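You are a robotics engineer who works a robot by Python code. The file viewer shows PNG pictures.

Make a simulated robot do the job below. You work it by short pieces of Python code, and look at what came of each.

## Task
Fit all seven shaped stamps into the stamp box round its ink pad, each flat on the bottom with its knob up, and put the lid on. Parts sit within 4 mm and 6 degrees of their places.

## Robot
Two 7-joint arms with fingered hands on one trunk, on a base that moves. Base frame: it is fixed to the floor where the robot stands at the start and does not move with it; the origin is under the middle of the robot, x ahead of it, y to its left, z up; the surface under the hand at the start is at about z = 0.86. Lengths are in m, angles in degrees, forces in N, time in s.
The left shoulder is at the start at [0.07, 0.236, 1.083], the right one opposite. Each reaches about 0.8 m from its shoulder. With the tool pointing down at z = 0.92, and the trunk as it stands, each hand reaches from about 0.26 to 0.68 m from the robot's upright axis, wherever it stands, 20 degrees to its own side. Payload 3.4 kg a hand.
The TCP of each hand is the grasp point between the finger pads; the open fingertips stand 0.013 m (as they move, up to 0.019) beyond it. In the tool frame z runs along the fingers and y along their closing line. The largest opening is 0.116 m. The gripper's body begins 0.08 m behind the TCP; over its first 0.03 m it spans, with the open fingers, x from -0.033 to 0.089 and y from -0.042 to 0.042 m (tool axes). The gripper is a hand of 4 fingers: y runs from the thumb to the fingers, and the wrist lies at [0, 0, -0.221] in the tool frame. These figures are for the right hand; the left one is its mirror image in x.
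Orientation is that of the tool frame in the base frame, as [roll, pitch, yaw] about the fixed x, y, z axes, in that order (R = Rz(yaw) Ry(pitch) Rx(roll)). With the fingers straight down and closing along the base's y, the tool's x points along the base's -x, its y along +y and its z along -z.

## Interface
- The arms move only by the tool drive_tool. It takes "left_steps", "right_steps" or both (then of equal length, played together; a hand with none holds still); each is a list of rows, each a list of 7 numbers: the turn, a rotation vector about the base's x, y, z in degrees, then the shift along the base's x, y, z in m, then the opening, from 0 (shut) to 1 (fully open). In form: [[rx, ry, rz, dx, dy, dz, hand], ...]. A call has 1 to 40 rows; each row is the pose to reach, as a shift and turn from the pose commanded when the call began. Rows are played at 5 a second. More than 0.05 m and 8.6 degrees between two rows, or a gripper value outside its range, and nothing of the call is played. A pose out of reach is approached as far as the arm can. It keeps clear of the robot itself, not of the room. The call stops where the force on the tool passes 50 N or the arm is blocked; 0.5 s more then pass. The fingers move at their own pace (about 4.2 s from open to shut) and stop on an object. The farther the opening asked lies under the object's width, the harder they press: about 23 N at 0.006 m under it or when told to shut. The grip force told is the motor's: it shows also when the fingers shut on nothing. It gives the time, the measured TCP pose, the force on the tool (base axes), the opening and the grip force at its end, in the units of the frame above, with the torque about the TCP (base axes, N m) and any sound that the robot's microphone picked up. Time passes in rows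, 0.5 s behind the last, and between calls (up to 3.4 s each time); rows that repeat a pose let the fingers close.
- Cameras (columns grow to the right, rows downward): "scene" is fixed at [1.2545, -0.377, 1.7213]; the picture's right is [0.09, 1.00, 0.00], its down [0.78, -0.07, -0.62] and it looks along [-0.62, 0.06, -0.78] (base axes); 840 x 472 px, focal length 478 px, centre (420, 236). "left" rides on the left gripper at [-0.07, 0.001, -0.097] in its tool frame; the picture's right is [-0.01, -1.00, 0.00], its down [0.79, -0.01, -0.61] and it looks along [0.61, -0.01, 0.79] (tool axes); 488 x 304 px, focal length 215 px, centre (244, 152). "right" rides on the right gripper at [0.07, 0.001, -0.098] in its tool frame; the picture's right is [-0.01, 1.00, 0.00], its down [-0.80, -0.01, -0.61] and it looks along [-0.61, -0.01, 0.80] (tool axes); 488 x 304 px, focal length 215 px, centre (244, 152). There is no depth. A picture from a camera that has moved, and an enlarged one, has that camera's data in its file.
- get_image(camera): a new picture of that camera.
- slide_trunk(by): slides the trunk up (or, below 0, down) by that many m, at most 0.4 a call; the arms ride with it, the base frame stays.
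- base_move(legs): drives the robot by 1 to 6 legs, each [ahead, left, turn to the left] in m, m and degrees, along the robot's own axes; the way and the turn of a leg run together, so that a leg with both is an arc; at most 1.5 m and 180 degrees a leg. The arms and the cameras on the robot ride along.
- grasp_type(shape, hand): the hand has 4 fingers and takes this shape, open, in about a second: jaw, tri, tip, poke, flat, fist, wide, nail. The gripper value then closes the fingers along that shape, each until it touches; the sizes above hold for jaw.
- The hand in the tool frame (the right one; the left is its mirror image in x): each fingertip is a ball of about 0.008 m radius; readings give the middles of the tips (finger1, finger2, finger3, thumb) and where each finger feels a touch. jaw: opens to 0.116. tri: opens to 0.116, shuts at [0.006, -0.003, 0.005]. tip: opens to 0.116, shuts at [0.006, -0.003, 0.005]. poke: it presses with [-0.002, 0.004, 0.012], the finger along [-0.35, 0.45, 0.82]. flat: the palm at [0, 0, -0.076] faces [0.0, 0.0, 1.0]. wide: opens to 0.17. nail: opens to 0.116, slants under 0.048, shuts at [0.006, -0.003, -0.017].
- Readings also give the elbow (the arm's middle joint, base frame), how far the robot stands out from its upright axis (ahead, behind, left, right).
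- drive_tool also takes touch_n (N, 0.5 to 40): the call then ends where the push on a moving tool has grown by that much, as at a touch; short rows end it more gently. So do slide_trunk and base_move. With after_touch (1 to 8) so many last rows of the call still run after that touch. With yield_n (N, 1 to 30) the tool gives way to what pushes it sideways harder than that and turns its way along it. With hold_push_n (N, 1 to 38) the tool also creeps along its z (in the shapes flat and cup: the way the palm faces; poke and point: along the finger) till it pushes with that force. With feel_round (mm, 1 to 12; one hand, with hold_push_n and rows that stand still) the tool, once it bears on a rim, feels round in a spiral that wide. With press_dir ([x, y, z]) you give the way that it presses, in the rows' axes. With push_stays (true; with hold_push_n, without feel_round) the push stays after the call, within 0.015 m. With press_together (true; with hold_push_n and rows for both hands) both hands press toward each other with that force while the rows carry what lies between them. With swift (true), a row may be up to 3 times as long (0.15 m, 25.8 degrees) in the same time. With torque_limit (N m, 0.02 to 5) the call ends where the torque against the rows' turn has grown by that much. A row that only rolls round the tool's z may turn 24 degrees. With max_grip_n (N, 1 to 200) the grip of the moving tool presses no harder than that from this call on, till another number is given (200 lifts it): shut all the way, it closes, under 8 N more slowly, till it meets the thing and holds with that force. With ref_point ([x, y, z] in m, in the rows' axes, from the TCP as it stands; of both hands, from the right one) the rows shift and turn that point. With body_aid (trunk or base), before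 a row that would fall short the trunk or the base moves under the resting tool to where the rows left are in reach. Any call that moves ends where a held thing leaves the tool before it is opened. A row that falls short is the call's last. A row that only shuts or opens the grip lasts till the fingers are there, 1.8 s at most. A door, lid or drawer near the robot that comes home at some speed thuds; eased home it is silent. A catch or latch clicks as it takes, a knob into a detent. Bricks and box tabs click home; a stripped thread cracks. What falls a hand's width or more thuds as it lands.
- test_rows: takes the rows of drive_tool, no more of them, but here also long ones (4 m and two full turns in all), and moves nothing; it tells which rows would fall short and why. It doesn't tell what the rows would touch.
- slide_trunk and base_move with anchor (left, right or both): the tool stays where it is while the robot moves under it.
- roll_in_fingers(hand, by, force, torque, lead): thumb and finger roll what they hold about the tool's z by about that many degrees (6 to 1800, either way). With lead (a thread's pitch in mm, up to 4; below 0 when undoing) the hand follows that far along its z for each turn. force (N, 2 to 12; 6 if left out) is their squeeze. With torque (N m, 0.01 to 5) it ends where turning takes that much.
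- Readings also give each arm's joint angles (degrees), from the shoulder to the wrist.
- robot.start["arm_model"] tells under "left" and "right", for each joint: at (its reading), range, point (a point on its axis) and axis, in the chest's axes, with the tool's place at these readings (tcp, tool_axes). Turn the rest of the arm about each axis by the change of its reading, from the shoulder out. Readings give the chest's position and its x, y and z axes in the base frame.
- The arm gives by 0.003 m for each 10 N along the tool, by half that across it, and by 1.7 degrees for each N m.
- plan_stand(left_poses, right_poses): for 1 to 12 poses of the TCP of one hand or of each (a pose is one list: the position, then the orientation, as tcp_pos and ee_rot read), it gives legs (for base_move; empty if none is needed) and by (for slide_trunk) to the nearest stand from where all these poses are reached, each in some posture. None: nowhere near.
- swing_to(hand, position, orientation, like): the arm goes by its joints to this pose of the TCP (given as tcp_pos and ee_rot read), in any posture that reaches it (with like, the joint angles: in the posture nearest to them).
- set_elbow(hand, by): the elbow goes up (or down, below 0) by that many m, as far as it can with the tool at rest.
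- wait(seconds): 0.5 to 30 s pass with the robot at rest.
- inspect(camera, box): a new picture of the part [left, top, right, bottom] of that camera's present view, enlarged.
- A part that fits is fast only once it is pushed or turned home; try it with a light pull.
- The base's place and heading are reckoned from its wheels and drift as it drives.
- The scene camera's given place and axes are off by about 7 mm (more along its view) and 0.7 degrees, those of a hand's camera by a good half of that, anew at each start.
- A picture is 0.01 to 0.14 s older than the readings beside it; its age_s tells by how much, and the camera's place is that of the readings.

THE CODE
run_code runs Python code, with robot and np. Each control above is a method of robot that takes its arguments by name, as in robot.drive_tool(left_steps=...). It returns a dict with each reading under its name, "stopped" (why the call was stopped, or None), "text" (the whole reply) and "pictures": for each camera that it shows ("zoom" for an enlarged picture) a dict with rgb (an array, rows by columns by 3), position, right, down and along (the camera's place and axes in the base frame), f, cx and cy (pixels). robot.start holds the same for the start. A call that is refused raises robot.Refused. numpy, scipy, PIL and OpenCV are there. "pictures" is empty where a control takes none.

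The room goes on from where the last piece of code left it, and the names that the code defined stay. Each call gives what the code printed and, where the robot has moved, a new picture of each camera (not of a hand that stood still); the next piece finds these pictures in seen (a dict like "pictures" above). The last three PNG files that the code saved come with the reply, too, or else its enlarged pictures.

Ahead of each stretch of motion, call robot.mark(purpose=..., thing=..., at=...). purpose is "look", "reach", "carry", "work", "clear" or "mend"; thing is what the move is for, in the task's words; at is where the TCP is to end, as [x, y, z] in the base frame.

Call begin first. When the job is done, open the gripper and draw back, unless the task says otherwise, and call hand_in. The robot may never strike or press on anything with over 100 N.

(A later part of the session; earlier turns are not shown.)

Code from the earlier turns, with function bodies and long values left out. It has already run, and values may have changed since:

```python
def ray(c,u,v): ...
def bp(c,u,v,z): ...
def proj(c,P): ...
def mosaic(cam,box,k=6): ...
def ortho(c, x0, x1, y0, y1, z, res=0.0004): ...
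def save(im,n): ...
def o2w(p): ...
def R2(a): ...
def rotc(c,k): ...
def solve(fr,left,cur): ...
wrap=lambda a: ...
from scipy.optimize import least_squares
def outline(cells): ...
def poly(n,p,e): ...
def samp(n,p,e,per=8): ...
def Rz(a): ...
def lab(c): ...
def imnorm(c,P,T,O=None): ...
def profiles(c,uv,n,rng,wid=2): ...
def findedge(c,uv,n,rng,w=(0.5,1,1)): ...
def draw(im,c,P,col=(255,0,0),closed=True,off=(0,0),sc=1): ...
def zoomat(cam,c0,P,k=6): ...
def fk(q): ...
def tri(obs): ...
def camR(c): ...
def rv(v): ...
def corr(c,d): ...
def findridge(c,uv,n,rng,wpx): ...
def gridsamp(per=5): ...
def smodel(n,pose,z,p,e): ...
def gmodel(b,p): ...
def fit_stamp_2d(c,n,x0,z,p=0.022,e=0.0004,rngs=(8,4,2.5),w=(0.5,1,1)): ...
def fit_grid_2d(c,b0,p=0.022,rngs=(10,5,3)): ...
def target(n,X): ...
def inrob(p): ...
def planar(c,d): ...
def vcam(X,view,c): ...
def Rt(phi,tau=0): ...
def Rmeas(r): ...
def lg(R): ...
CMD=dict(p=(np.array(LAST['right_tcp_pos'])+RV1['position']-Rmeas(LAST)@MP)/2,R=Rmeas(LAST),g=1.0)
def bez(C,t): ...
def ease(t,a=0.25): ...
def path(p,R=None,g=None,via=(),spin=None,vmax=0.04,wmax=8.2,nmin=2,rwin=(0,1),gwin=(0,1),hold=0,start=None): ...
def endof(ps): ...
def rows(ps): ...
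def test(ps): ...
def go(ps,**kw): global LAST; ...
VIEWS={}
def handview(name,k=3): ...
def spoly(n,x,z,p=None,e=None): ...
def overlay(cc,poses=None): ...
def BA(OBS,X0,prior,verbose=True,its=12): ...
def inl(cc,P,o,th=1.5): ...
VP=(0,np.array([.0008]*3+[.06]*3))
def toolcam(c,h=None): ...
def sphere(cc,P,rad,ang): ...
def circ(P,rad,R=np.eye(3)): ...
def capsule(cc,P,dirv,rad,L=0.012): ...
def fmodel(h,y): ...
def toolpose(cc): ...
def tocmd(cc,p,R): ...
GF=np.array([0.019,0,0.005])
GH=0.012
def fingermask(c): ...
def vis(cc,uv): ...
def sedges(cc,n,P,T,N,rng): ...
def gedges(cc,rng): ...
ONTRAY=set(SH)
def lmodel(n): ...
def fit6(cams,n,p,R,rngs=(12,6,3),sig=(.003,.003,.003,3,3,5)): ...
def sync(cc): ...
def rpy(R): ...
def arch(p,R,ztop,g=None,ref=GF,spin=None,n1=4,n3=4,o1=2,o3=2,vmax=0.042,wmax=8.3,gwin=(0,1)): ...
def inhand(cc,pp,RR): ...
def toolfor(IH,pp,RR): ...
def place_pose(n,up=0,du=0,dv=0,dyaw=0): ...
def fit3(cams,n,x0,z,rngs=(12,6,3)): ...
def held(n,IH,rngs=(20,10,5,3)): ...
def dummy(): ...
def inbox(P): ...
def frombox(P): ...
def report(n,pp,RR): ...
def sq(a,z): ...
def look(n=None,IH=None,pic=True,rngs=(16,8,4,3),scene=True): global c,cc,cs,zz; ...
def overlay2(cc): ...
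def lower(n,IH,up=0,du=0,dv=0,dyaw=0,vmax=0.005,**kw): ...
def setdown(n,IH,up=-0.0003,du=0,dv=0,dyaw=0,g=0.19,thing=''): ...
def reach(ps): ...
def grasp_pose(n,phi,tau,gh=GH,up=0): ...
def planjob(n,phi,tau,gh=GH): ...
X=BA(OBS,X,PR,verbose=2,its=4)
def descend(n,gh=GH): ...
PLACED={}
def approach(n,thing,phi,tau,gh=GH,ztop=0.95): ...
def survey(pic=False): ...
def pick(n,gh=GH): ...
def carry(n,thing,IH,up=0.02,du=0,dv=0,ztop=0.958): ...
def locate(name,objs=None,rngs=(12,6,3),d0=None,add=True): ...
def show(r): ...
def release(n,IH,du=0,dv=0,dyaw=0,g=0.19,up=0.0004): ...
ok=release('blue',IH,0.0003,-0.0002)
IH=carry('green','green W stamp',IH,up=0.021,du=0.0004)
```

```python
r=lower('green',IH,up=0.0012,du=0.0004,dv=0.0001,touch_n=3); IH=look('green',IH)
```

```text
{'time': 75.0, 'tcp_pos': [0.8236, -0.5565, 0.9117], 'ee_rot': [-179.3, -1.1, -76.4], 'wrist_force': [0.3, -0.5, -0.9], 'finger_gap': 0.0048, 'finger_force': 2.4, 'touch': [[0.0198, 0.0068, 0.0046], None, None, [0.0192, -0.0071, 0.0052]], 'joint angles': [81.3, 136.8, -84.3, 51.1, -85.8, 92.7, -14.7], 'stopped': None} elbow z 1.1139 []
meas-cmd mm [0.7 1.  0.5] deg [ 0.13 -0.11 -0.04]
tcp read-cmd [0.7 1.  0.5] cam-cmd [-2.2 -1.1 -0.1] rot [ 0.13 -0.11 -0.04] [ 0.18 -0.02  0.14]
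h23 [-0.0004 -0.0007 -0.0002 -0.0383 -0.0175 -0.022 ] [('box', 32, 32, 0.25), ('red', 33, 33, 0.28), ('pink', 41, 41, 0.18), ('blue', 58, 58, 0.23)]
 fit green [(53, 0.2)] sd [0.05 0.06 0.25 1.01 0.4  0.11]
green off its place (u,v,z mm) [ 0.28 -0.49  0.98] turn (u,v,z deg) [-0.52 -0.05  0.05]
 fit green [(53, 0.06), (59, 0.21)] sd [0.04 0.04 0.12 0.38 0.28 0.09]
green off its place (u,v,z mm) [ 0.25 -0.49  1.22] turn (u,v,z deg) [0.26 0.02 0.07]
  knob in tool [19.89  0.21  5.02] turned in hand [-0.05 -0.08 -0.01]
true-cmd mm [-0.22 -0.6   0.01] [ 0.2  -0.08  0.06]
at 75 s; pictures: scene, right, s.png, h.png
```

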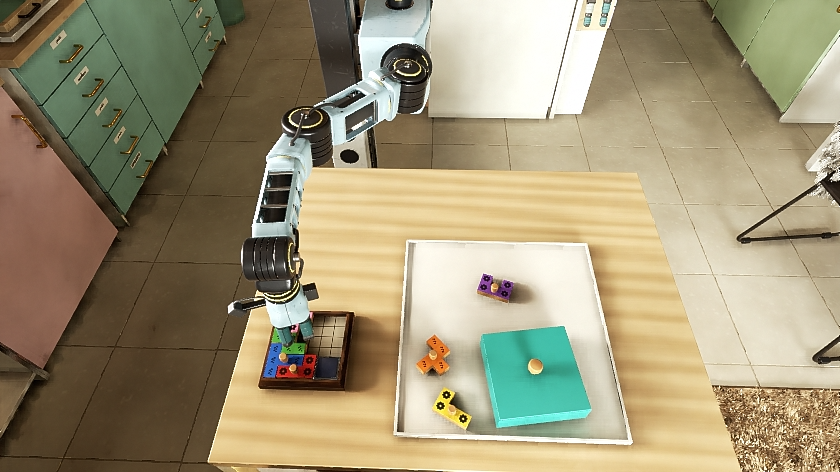

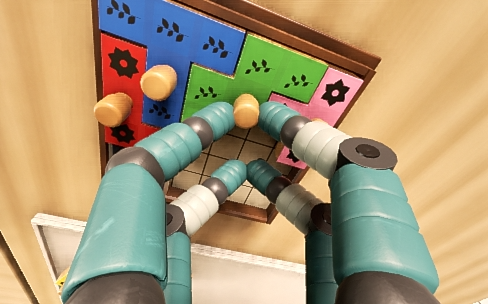

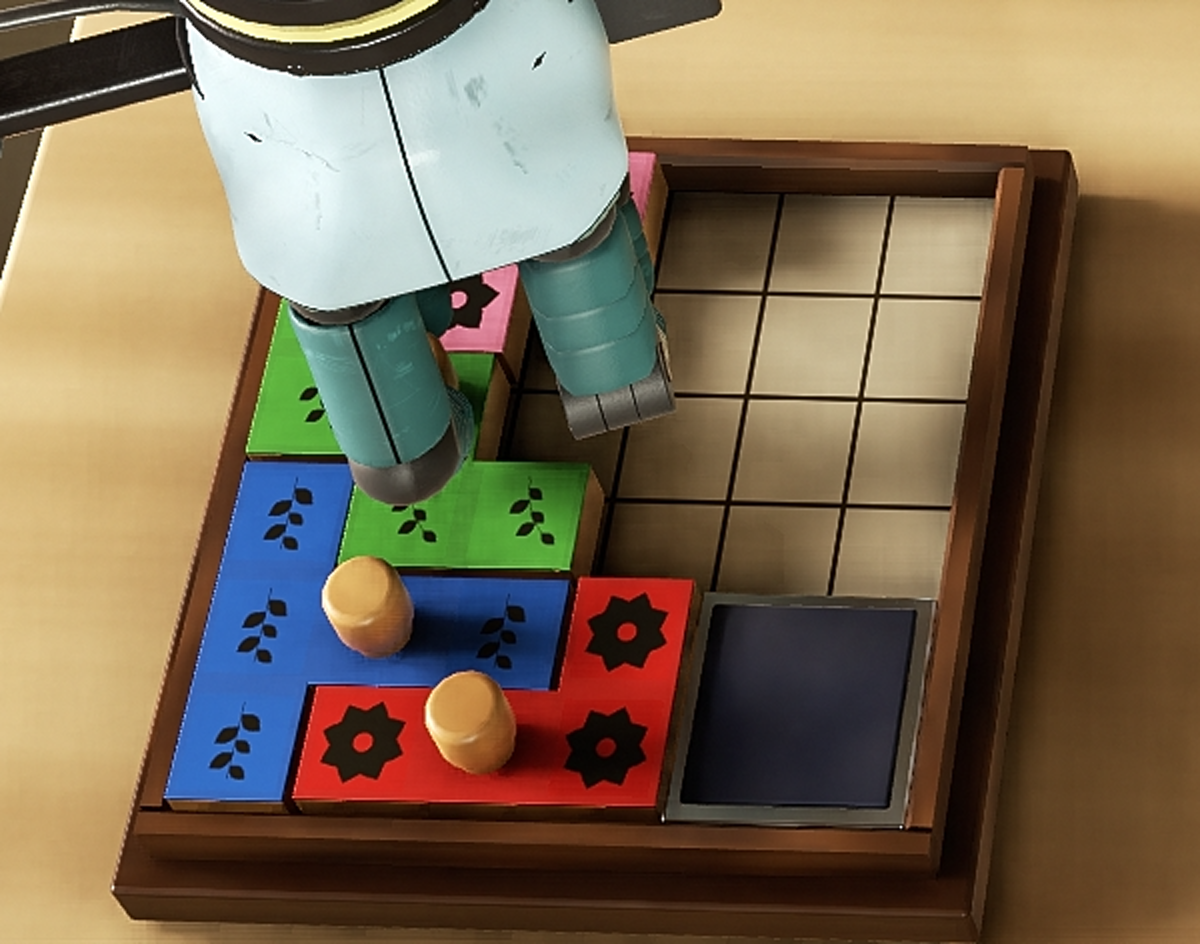

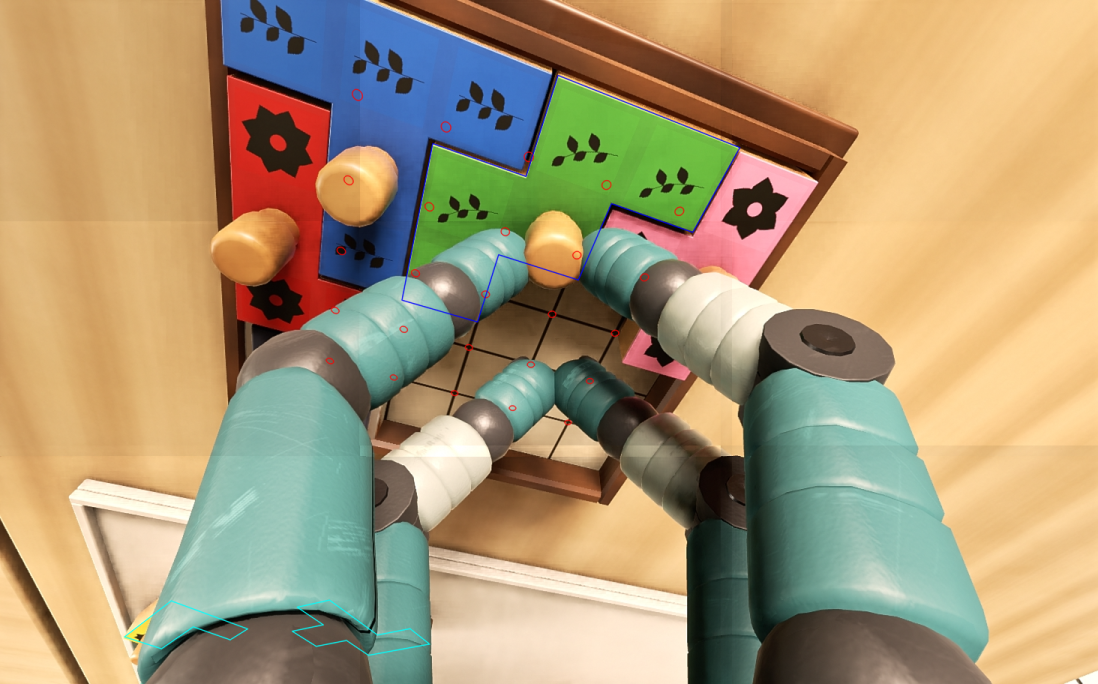

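```python
def arch(p,R,ztop,g=None,ref=GF,spin=None,n1=4,n3=4,o1=2,o3=2,vmax=0.042,wmax=8.3,gwin=(0,1),wl=0.0):
    R0_=CMD['R']; a=CMD['p']+R0_@ref; b=p+R@ref; g0=CMD['g']; g=g0 if g is None else g
    az=lambda M:np.degrees(np.arctan2(M[1,1],M[0,1])); d=wrap(az(R)-az(R0_))
    if spin is not None and d*spin<0: d+=360*np.sign(spin)
    loc=lg((Rz(d)@R0_).T@R); w=np.array([0,0,-0.2215])-ref
    for n2 in range(4,80):
        N=n1-o1+n2+n3-o3; out=[]
        for i in range(1,N+1):
            t=(i-(n1-o1))/n2; k=float(ease(t,min(0.3,2/n2))); s=float(ease(t,0.3))
            q=a+(b-a)*s; q[2]=a[2]+(ztop-a[2])*float(ease(i/n1,0.3))+(b[2]-ztop)*float(ease((i-(N-n3))/n3,0.3))
            Ri=Rz(d*k)@R0_@rv(loc*k); q[:2]+=wl*((R0_*(1-k)+R*k-Ri)@w)[:2]
            out.append((q-Ri@ref,Ri,g0+(g-g0)*float(np.clip((t-gwin[0])/(gwin[1]-gwin[0]),0,1))))
        s=[(CMD['p'],R0_,g0)]+out
        if all(np.linalg.norm(y[0]-x[0])<=vmax and np.linalg.norm(lg(y[1]@x[1].T))<=wmax for x,y in zip(s,s[1:])): break
    print('turn',round(d),'rows',len(out)); return out
def approach(n,thing,phi,tau,gh=GH,ztop=0.95,wl=0.0):
    p,R=grasp_pose(n,phi,tau,gh,up=0.024)
    ps=arch(p,R,ztop,g=0.21,n1=3,n3=3,o1=1,o3=3,vmax=0.046,gwin=(0.2,0.4),wl=wl); print(reach(ps)); t=robot.test_rows(right_steps=rows(ps))['text']
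    assert t.startswith('every row') and reach(ps).max()<0.573,t
    robot.mark(purpose='reach',thing=thing,at=grasp_pose(n,phi,tau,gh)[0].round(3).tolist())
    go(ps); look()
ok=release('green',IH,0.0007,-0.00045); print(ok)
if ok: approach('yellow','yellow L stamp',-178,33,wl=1.0); survey(True)
```

```text
{'time': 76.7, 'tcp_pos': [0.8239, -0.5568, 0.9091], 'ee_rot': [-179.3, -1.1, -76.4], 'wrist_force': [0.1, 0.6, -0.2], 'finger_gap': 0.0208, 'finger_force': 0.0, 'joint angles': [81.5, 136.7, -84.5, 51.0, -85.8, 92.5, -14.7], 'stopped': None} elbow z 1.113 []
meas-cmd mm [ 0.8  1.3 -1.2] deg [ 0.19 -0.04 -0.03]
tcp read-cmd [ 0.8  1.3 -1.2] cam-cmd [ 0.9  0.7 -0.9] rot [ 0.19 -0.04 -0.03] [ 0.1  -0.07  0.11]
h24 [ 0.0007 -0.0007 -0.0004 -0.1329  0.0321 -0.0226] [('box', 52, 52, 0.2), ('red', 32, 32, 0.52), ('pink', 35, 35, 0.05), ('blue', 56, 56, 0.25)]
 fit green [(63, 0.12)] sd [0.04 0.05 0.15 0.42 0.39 0.11]
green off its place (u,v,z mm) [ 0.88  0.19 -0.06] turn (u,v,z deg) [-0.05 -0.39  0.16]
 fit green [(63, 0.22), (57, 0.26)] sd [0.04 0.04 0.1  0.31 0.28 0.09]
green off its place (u,v,z mm) [ 0.89  0.19 -0.13] turn (u,v,z deg) [-0.08 -0.12  0.18]
  knob in tool [19.57  0.13  4.45] turned in hand [ 0.01  0.38 -0.11]
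true-cmd mm [ 0.22  0.27 -1.  ] [ 0.27 -0.02  0.08]
True
turn -102 rows 17
[0.548 0.551 0.551 0.548 0.544 0.54  0.539 0.539 0.54  0.542 0.546 0.55  0.556 0.559 0.559 0.557 0.556]
{'time': 80.7, 'tcp_pos': [1.0023, -0.2889, 0.935], 'ee_rot': [-179.9, 32.7, -178.1], 'wrist_force': [0.4, 0.7, -0.1], 'finger_gap': 0.0225, 'finger_force': 0.0, 'joint angles': [66.0, 105.9, -70.8, 44.5, -96.1, 61.6, 115.6], 'stopped': None} elbow z 1.1091 []
meas-cmd mm [2.  1.  0.9] deg [-0.09  0.3  -0.15]
tcp read-cmd [2.  1.  0.9] cam-cmd [ 0.9 -0.4  1. ] rot [-0.09  0.3  -0.15] [ 0.1   0.25 -0.29]
h25 [-0.0001  0.0002  0.0001 -0.0109 -0.0485  0.0936] [('yellow', 47, 51, 0.55)]
true-cmd mm [1.65 0.08 1.15] [ 0.07  0.27 -0.3 ]
box shift [-0.1   0.05] 0.02 80
 fit red [(69, 0.01)] sd [0.04 0.05 0.   0.   0.   0.11]
red off its place (u,v,z mm) [0.13 0.62 0.  ] turn (u,v,z deg) [0.   0.   0.27]
 fit pink [(64, 0.24)] sd [0.05 0.06 0.   0.   0.   0.13]
pink off its place (u,v,z mm) [-0.04  0.21  0.  ] turn (u,v,z deg) [0.   0.   0.08]
 fit blue [(80, 0.22)] sd [0.06 0.04 0.   0.   0.   0.1 ]
blue off its place (u,v,z mm) [ 0.78 -0.36  0.  ] turn (u,v,z deg) [0.   0.   0.06]
 fit green [(79, 0.1)] sd [0.05 0.04 0.   0.   0.   0.09]
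green off its place (u,v,z mm) [0.99 0.14 0.  ] turn (u,v,z deg) [0.   0.   0.26]
at 81 s; pictures: scene, right, s.png, h.png, v.png
```

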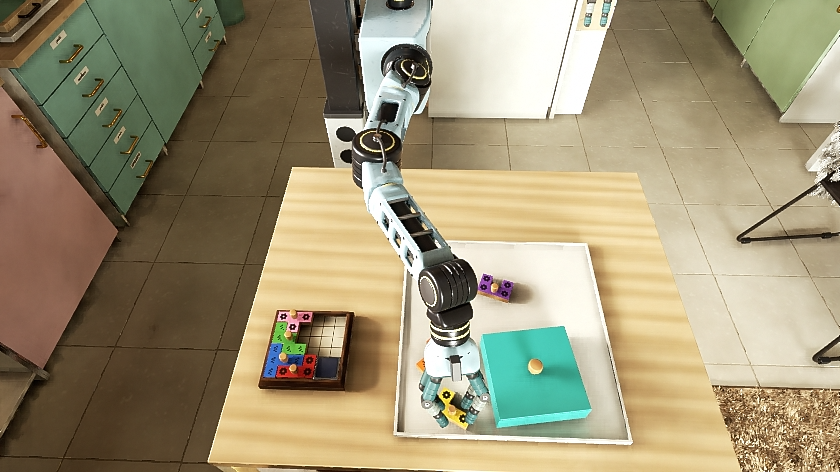

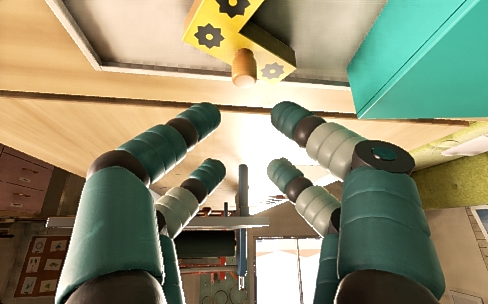

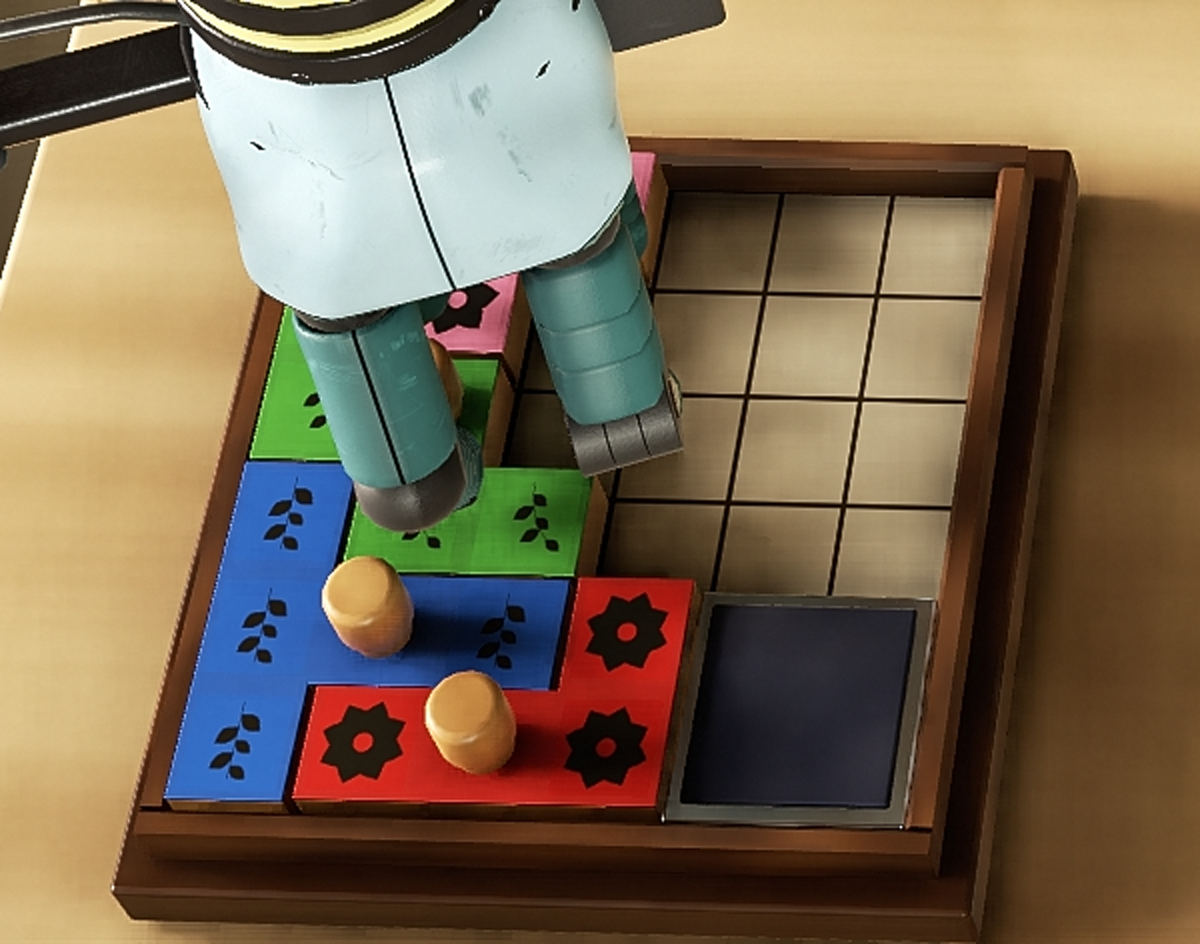

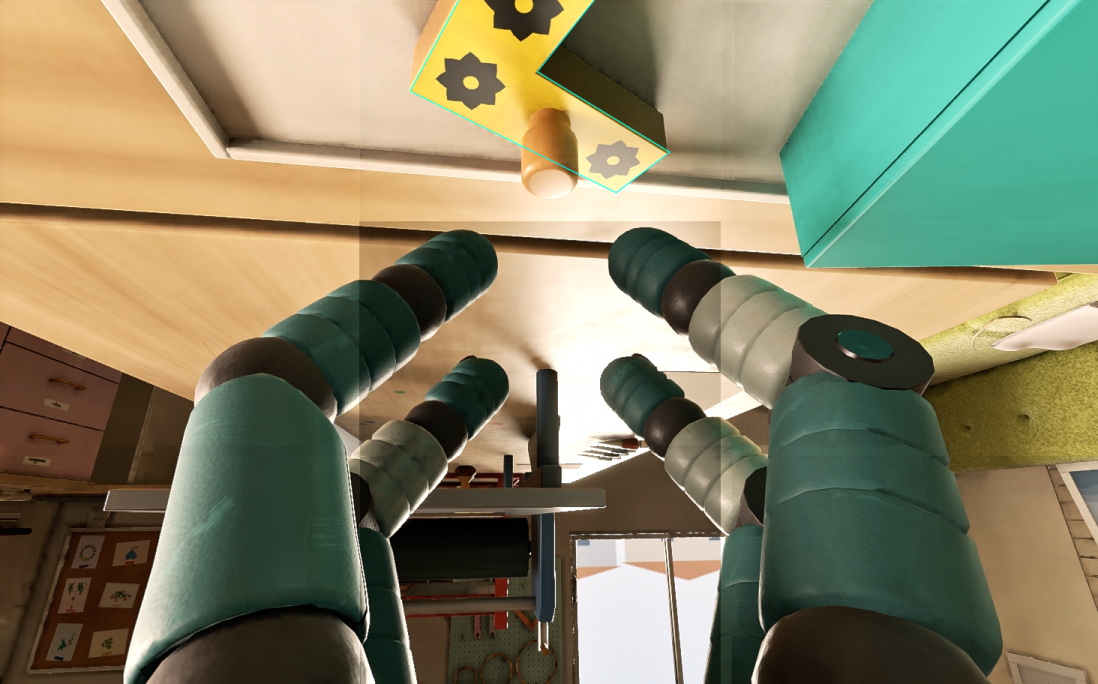

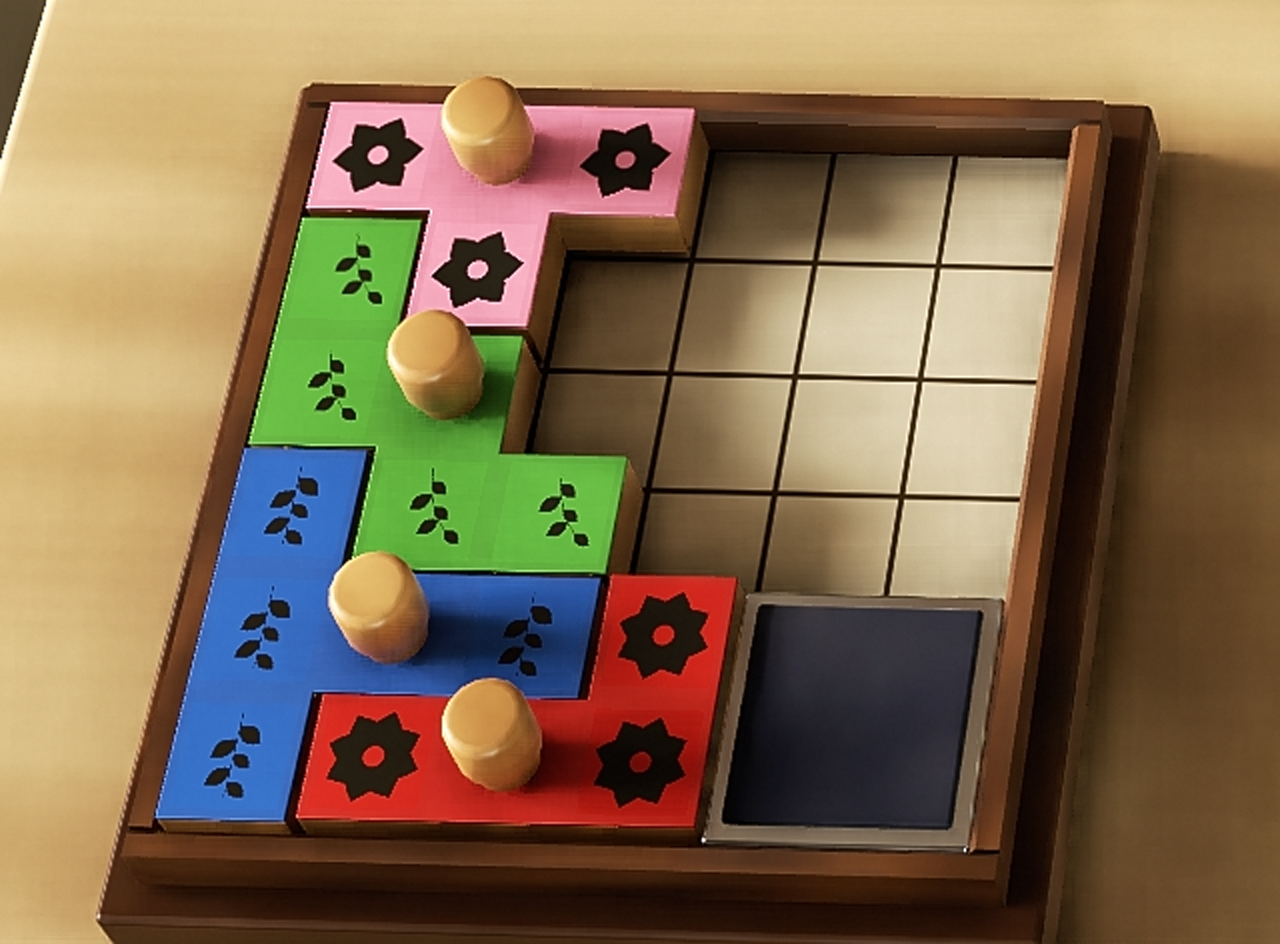

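```python
def sync(cc,k=1.0):
    pt,Rq=toolpose(cc); CMD['res']=pt-CMD['p']; print('true-cmd mm',((pt-CMD['p'])*1e3).round(2),lg(Rq@CMD['R'].T).round(2)); CMD['p']=pt; CMD['R']=Rq
IH=pick('yellow')
```

```text
{'time': 81.9, 'tcp_pos': [0.9995, -0.2892, 0.9098], 'ee_rot': [-179.9, 32.7, -178.1], 'wrist_force': [1.1, -0.4, 0.0], 'finger_gap': 0.0225, 'finger_force': 0.0, 'joint angles': [66.6, 106.7, -77.9, 46.8, -92.6, 57.0, 117.7], 'stopped': None} elbow z 1.11 []
meas-cmd mm [-0.9  0.8 -0.2] deg [-0.17  0.03  0.14]
tcp read-cmd [-0.9  0.8 -0.2] cam-cmd [-1.4  0.4  0.5] rot [-0.17  0.03  0.14] [-0.08 -0.02  0.16]
h26 [-0.0001 -0.0001  0.0001  0.0231  0.0358 -0.0044] [('yellow', 42, 42, 0.24)]
true-cmd mm [-1.08  0.51 -0.08] [-0.11  0.03  0.19]
knob - pinch (along camera side, closing, up) mm [-1.07  0.48  0.07]
{'time': 83.5, 'tcp_pos': [0.9998, -0.2889, 0.9085], 'ee_rot': [-179.9, 32.7, -178.1], 'wrist_force': [-0.2, -0.4, 0.0], 'finger_gap': 0.0052, 'finger_force': 2.7, 'touch': [[0.0197, 0.0081, 0.0048], None, None, [0.0191, -0.0068, 0.0051]], 'joint angles': [66.6, 106.3, -77.9, 45.9, -92.4, 57.0, 117.1], 'stopped': None} elbow z 1.1095 []
meas-cmd mm [-0.6  1.  -1.4] deg [-0.05  0.   -0.04]
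 fit yellow [(50, 0.2)] sd [0.1  0.1  0.28 0.29 0.22 0.11]
  t 83.5 knob in tool [19.06  0.92  4.05] turn(tool axes) [1.01 0.75 0.05]
at 84 s; pictures: scene, right, h.png
```

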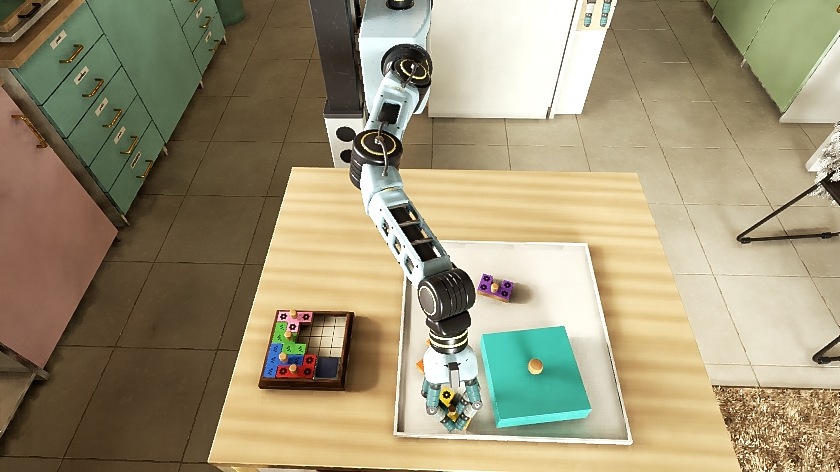

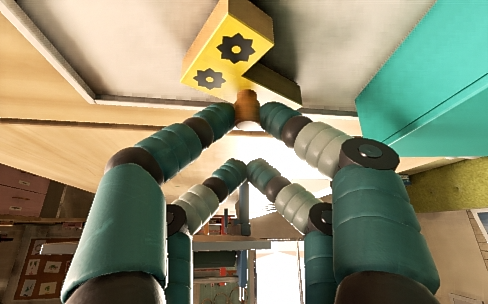

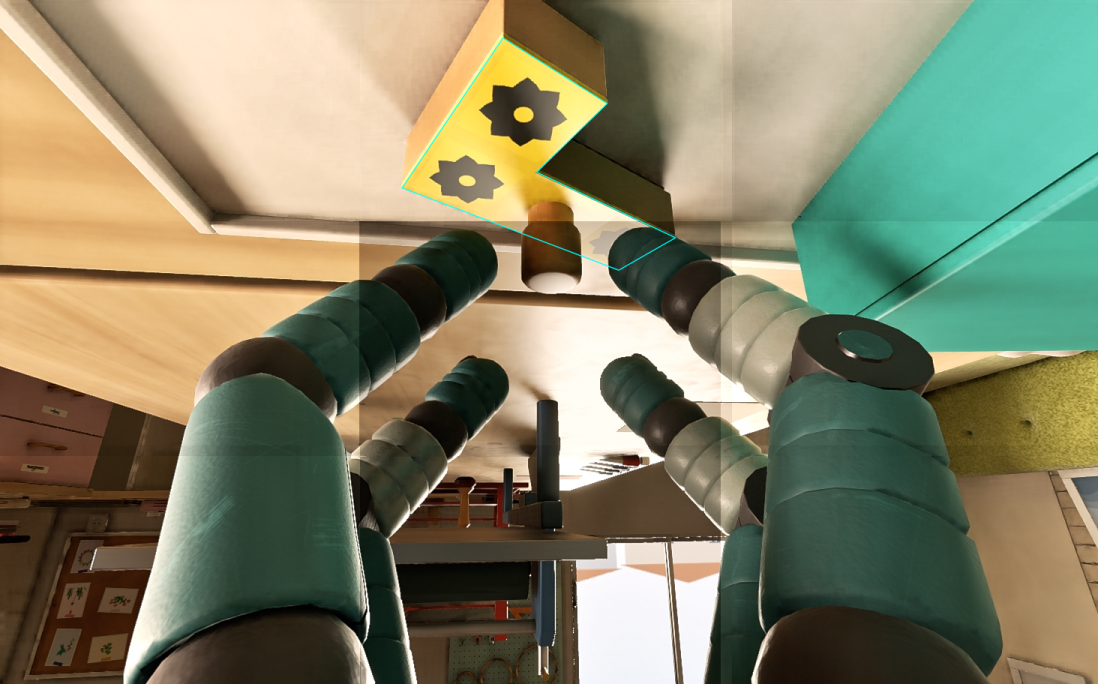

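```python
IH=carry('yellow','yellow L stamp',IH,up=0.021,du=-0.001,ztop=0.953)
```

```text
turn 29 rows 13
[0.556 0.558 0.555 0.544 0.528 0.515 0.506 0.502 0.503 0.506 0.506 0.505 0.505]
{'time': 86.8, 'tcp_pos': [0.8681, -0.5084, 0.9395], 'ee_rot': [179.1, 33.3, -149.9], 'wrist_force': [0.2, -0.6, -0.2], 'finger_gap': 0.0053, 'finger_force': 3.5, 'touch': [[0.0193, 0.0081, 0.0048], None, None, [0.0188, -0.006, 0.0054]], 'joint angles': [109.1, 147.0, -69.6, 71.1, -100.2, 83.3, 62.2], 'stopped': None} elbow z 1.0213 []
meas-cmd mm [ 0.5 -0.5 -0.7] deg [-0.1   0.12 -0.1 ]
tcp read-cmd [ 0.5 -0.5 -0.7] cam-cmd [ 0.2  0.1 -0.8] rot [-0.1   0.12 -0.1 ] [-0.09  0.12 -0.19]
h27 [ 0.0005  0.0002  0.0006  0.008  -0.0629  0.0884] [('box', 12, 12, 0.37), ('red', 39, 40, 0.26), ('blue', 54, 54, 0.56), ('green', 27, 27, 0.65)]
 fit yellow [(48, 0.49)] sd [0.26 0.14 0.23 0.3  0.25 0.23]
yellow off its place (u,v,z mm) [-0.63 -0.09 20.52] turn (u,v,z deg) [-0.43 -0.65 -1.87]
 fit yellow [(48, 0.33), (28, 0.35)] sd [0.08 0.08 0.09 0.22 0.18 0.16]
yellow off its place (u,v,z mm) [-0.93  0.13 20.86] turn (u,v,z deg) [ 0.8  -0.68 -0.88]
  knob in tool [19.45  0.84  3.09] turned in hand [ 0.19 -1.19  0.63]
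true-cmd mm [ 0.68  0.44 -0.77] [-0.05  0.16 -0.23]
at 87 s; pictures: scene, right, s.png, h.png
```

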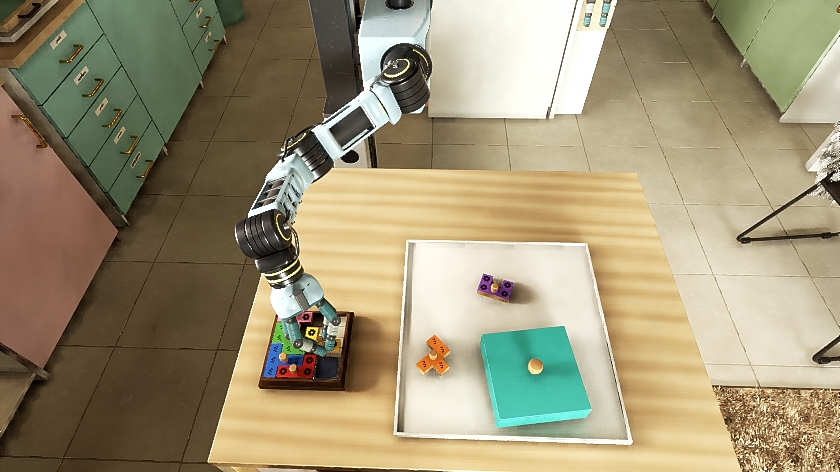

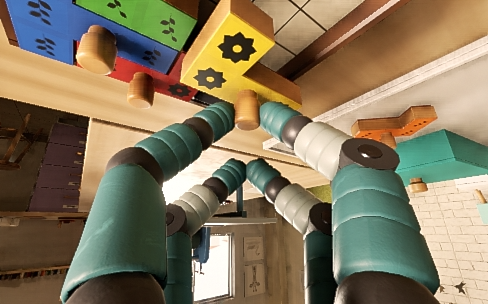

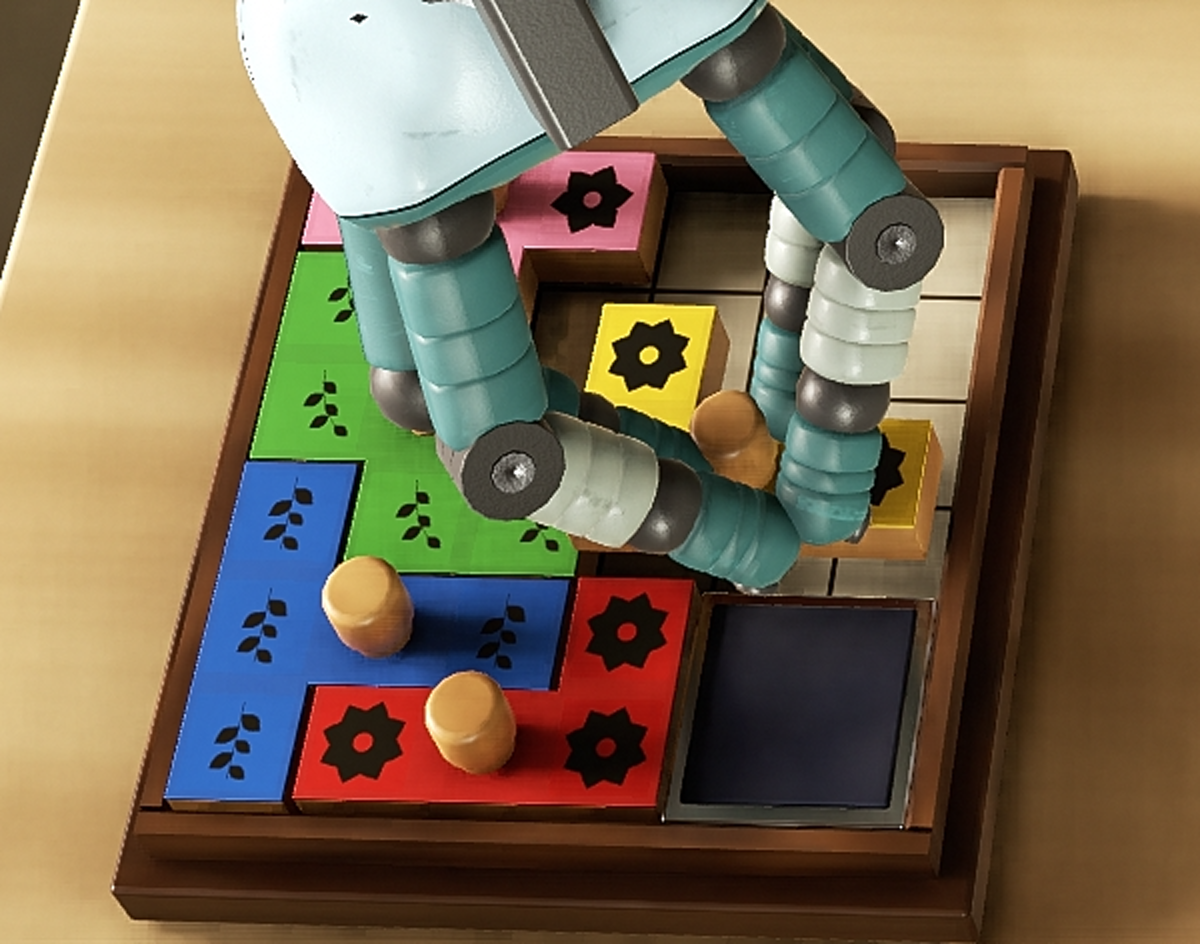

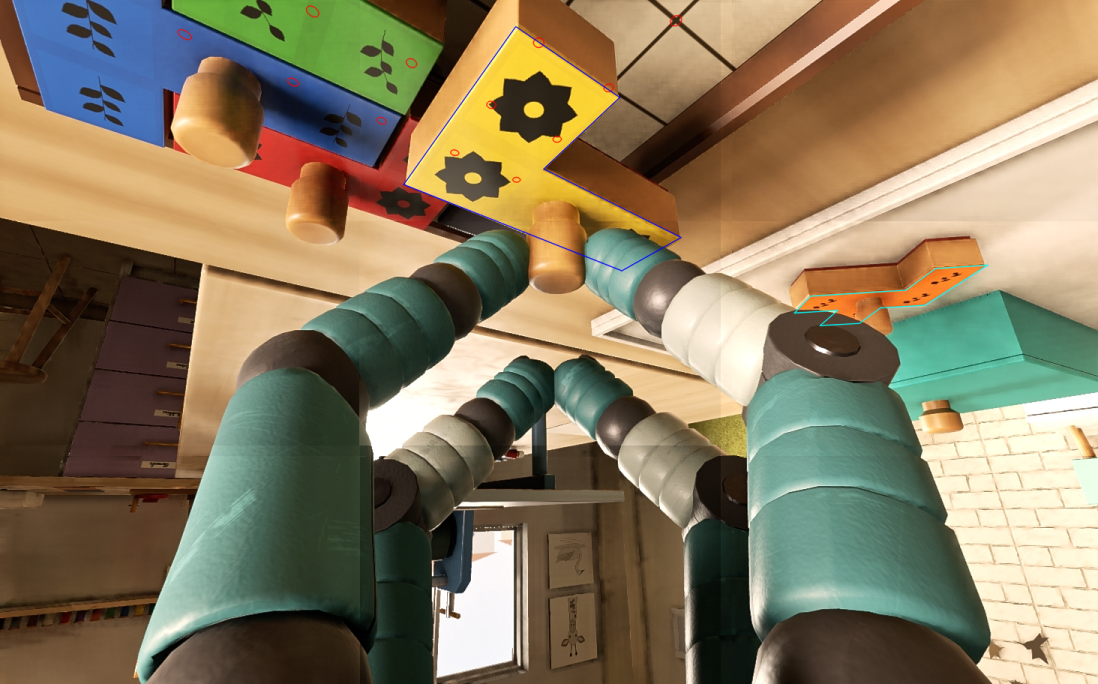

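```python
r=lower('yellow',IH,up=0.0015,du=-0.0002,dv=0.0001,touch_n=3); IH=look('yellow',IH)
```

```text
{'time': 88.4, 'tcp_pos': [0.869, -0.5062, 0.9206], 'ee_rot': [179.4, 32.5, -148.9], 'wrist_force': [0.6, 0.9, -0.3], 'finger_gap': 0.0053, 'finger_force': 3.5, 'touch': [[0.0192, 0.0077, 0.005], None, None, [0.0185, -0.0062, 0.0054]], 'joint angles': [110.2, 147.0, -71.9, 70.2, -100.3, 82.1, 60.4], 'stopped': None} elbow z 1.015 []
meas-cmd mm [-0.2  0.8  0.7] deg [ 0.04 -0.24  0.09]
tcp read-cmd [-0.2  0.8  0.7] cam-cmd [-0.8 -0.2  0.8] rot [ 0.04 -0.24  0.09] [ 0.23 -0.25  0.18]
h28 [-0.0006  0.0002  0.0004  0.006   0.0326  0.1334] [('box', 24, 24, 0.33), ('red', 25, 25, 0.39), ('blue', 48, 48, 0.55), ('green', 31, 36, 0.61)]
 fit yellow [(46, 0.12)] sd [0.22 0.12 0.19 0.28 0.23 0.2 ]
yellow off its place (u,v,z mm) [-0.01  0.16  2.68] turn (u,v,z deg) [ 0.78  0.07 -0.07]
 fit yellow [(46, 0.05), (28, 0.07)] sd [0.08 0.07 0.09 0.22 0.15 0.14]
yellow off its place (u,v,z mm) [0.13 0.35 2.57] turn (u,v,z deg) [ 1.06 -0.09  0.06]
  knob in tool [19.31  0.64  2.82] turned in hand [-0.53 -0.45  0.4 ]
true-cmd mm [0.18 0.16 0.84] [ 0.25 -0.17  0.12]
at 88 s; pictures: scene, right, s.png, h.png
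```

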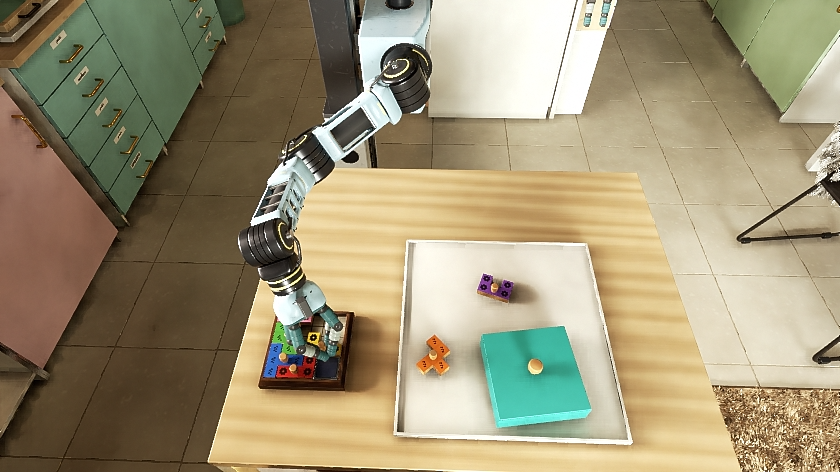

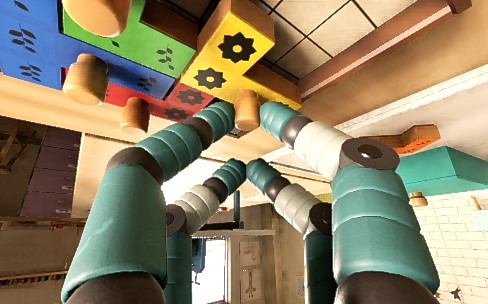

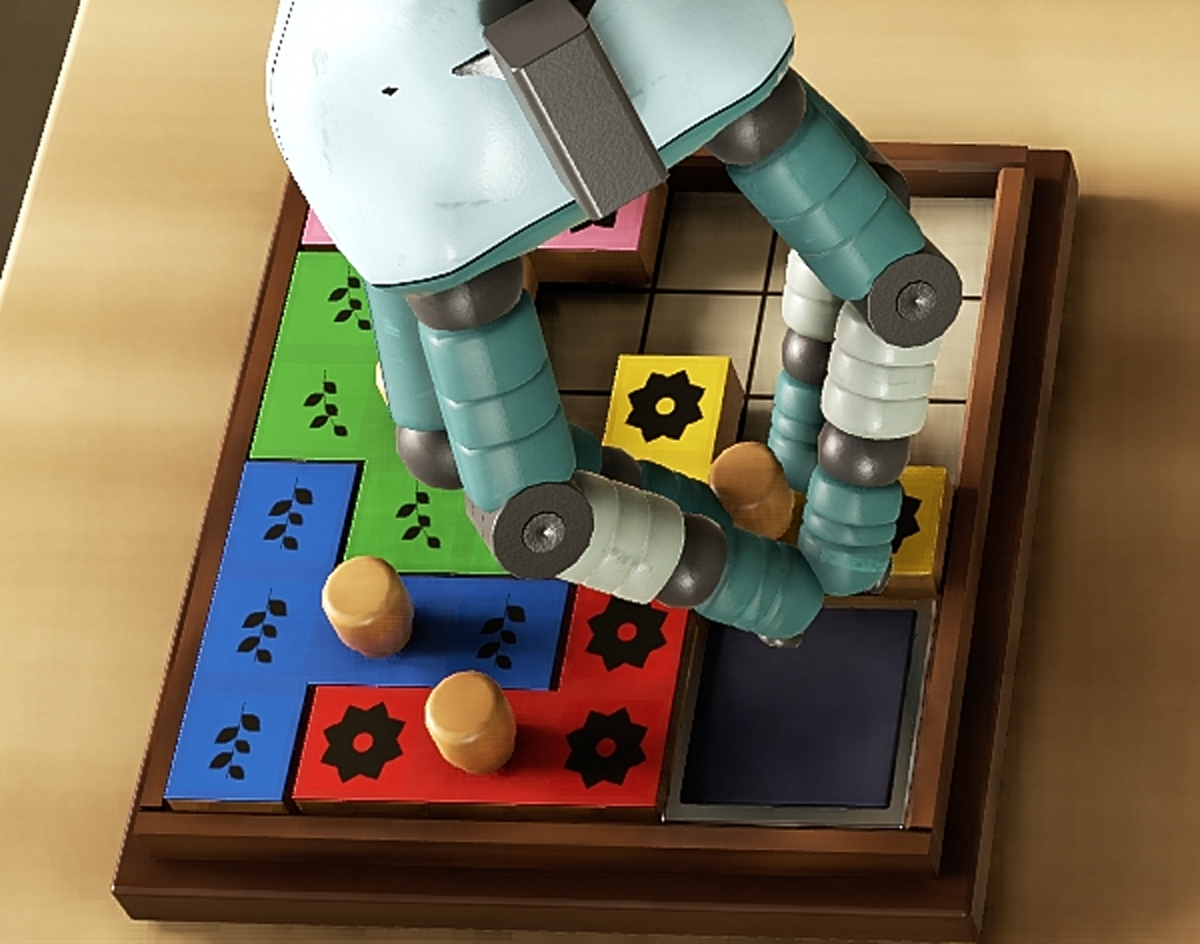

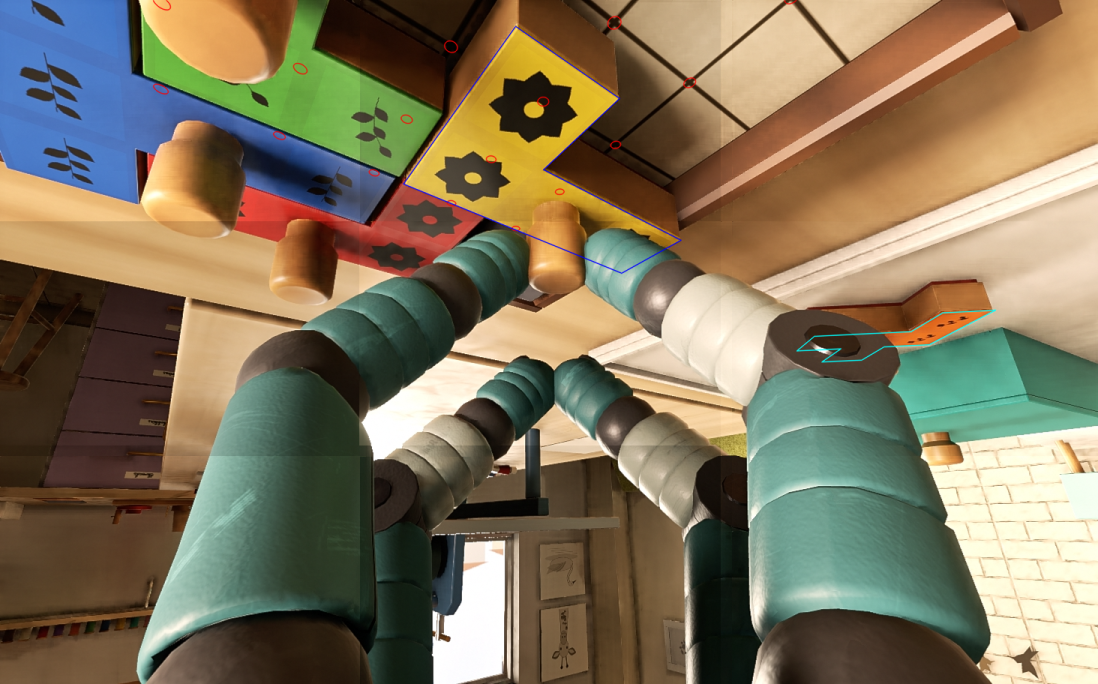

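```python
ok=release('yellow',IH,0.0005,0.0004,up=0.0007); print(ok)
if ok: approach('purple','purple U stamp',-160,8); survey(True)
```

```text
{'time': 89.7, 'tcp_pos': [0.8687, -0.5057, 0.9194], 'ee_rot': [-179.8, 31.9, -148.5], 'wrist_force': [0.7, 0.6, 0.2], 'finger_gap': 0.022, 'finger_force': 0.0, 'joint angles': [110.0, 147.1, -72.5, 70.6, -100.9, 81.8, 60.7], 'stopped': None} elbow z 1.0165 []
meas-cmd mm [-1.2  0.7  0.8] deg [-0.06 -0.12  0.  ]
tcp read-cmd [-1.2  0.7  0.8] cam-cmd [-1.1 -1.1 -0.6] rot [-0.06 -0.12  0.  ] [-0.06 -0.15  0.14]
h29 [-0.0007 -0.0001  0.0007 -0.0028  0.0466  0.103 ] [('box', 26, 26, 0.28), ('red', 31, 31, 0.43), ('blue', 49, 49, 0.58), ('green', 32, 36, 0.66)]
 fit yellow [(49, 0.03)] sd [0.22 0.11 0.19 0.28 0.21 0.19]
yellow off its place (u,v,z mm) [0.44 0.38 0.25] turn (u,v,z deg) [ 0.19  0.32 -0.28]
 fit yellow [(49, 0.02), (40, 0.26)] sd [0.06 0.07 0.07 0.22 0.14 0.13]
yellow off its place (u,v,z mm) [0.5  0.41 0.2 ] turn (u,v,z deg) [ 0.18  0.27 -0.34]
  knob in tool [19.04  0.78  3.31] turned in hand [-0.05  0.19  0.52]
true-cmd mm [-0.32 -0.41 -0.2 ] [ 0.04 -0.08  0.08]
True
turn -11 rows 13
[0.507 0.509 0.506 0.495 0.477 0.457 0.442 0.433 0.429 0.431 0.437 0.442 0.444]
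{'time': 92.8, 'tcp_pos': [0.7696, -0.1687, 0.9271], 'ee_rot': [-179.8, 7.7, -160.1], 'wrist_force': [0.3, 0.5, -0.2], 'finger_gap': 0.0236, 'finger_force': 0.2, 'joint angles': [97.5, 112.9, -82.8, 92.2, -98.0, 98.6, 132.2], 'stopped': None} elbow z 1.0733 []
meas-cmd mm [ 0.7  0.5 -0. ] deg [-0.29  0.21 -0.13]
tcp read-cmd [ 0.7  0.5 -0. ] cam-cmd [-2.  -0.4 -0.1] rot [-0.29  0.21 -0.13] [-0.34  0.27 -0.01]
h30 [-0.0008  0.0004 -0.0001  0.0311  0.0156  0.1069] [('orange', 42, 43, 0.18), ('purple', 71, 71, 0.29)]
true-cmd mm [-0.22 -0.67  0.22] [-0.24  0.3  -0.13]
box shift [-0.1   0.07] 0.05 47
 fit red [(69, 0.02)] sd [0.04 0.05 0.   0.   0.   0.12]
red off its place (u,v,z mm) [0.1  0.64 0.  ] turn (u,v,z deg) [0.   0.   0.36]
 fit pink [(64, 0.22)] sd [0.05 0.06 0.   0.   0.   0.13]
pink off its place (u,v,z mm) [-0.05  0.19  0.  ] turn (u,v,z deg) [0.   0.   0.08]
 fit blue [(80, 0.22)] sd [0.06 0.04 0.   0.   0.   0.1 ]
blue off its place (u,v,z mm) [ 0.77 -0.35  0.  ] turn (u,v,z deg) [0.   0.   0.05]
 fit green [(79, 0.24)] sd [0.05 0.04 0.   0.   0.   0.09]
green off its place (u,v,z mm) [0.99 0.12 0.  ] turn (u,v,z deg) [0.   0.   0.21]
 fit yellow [(70, 0.06)] sd [0.04 0.05 0.   0.   0.   0.11]
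yellow off its place (u,v,z mm) [0.29 0.47 0.  ] turn (u,v,z deg) [ 0.    0.   -0.39]
at 93 s; pictures: scene, right, s.png, h.png, v.png
```

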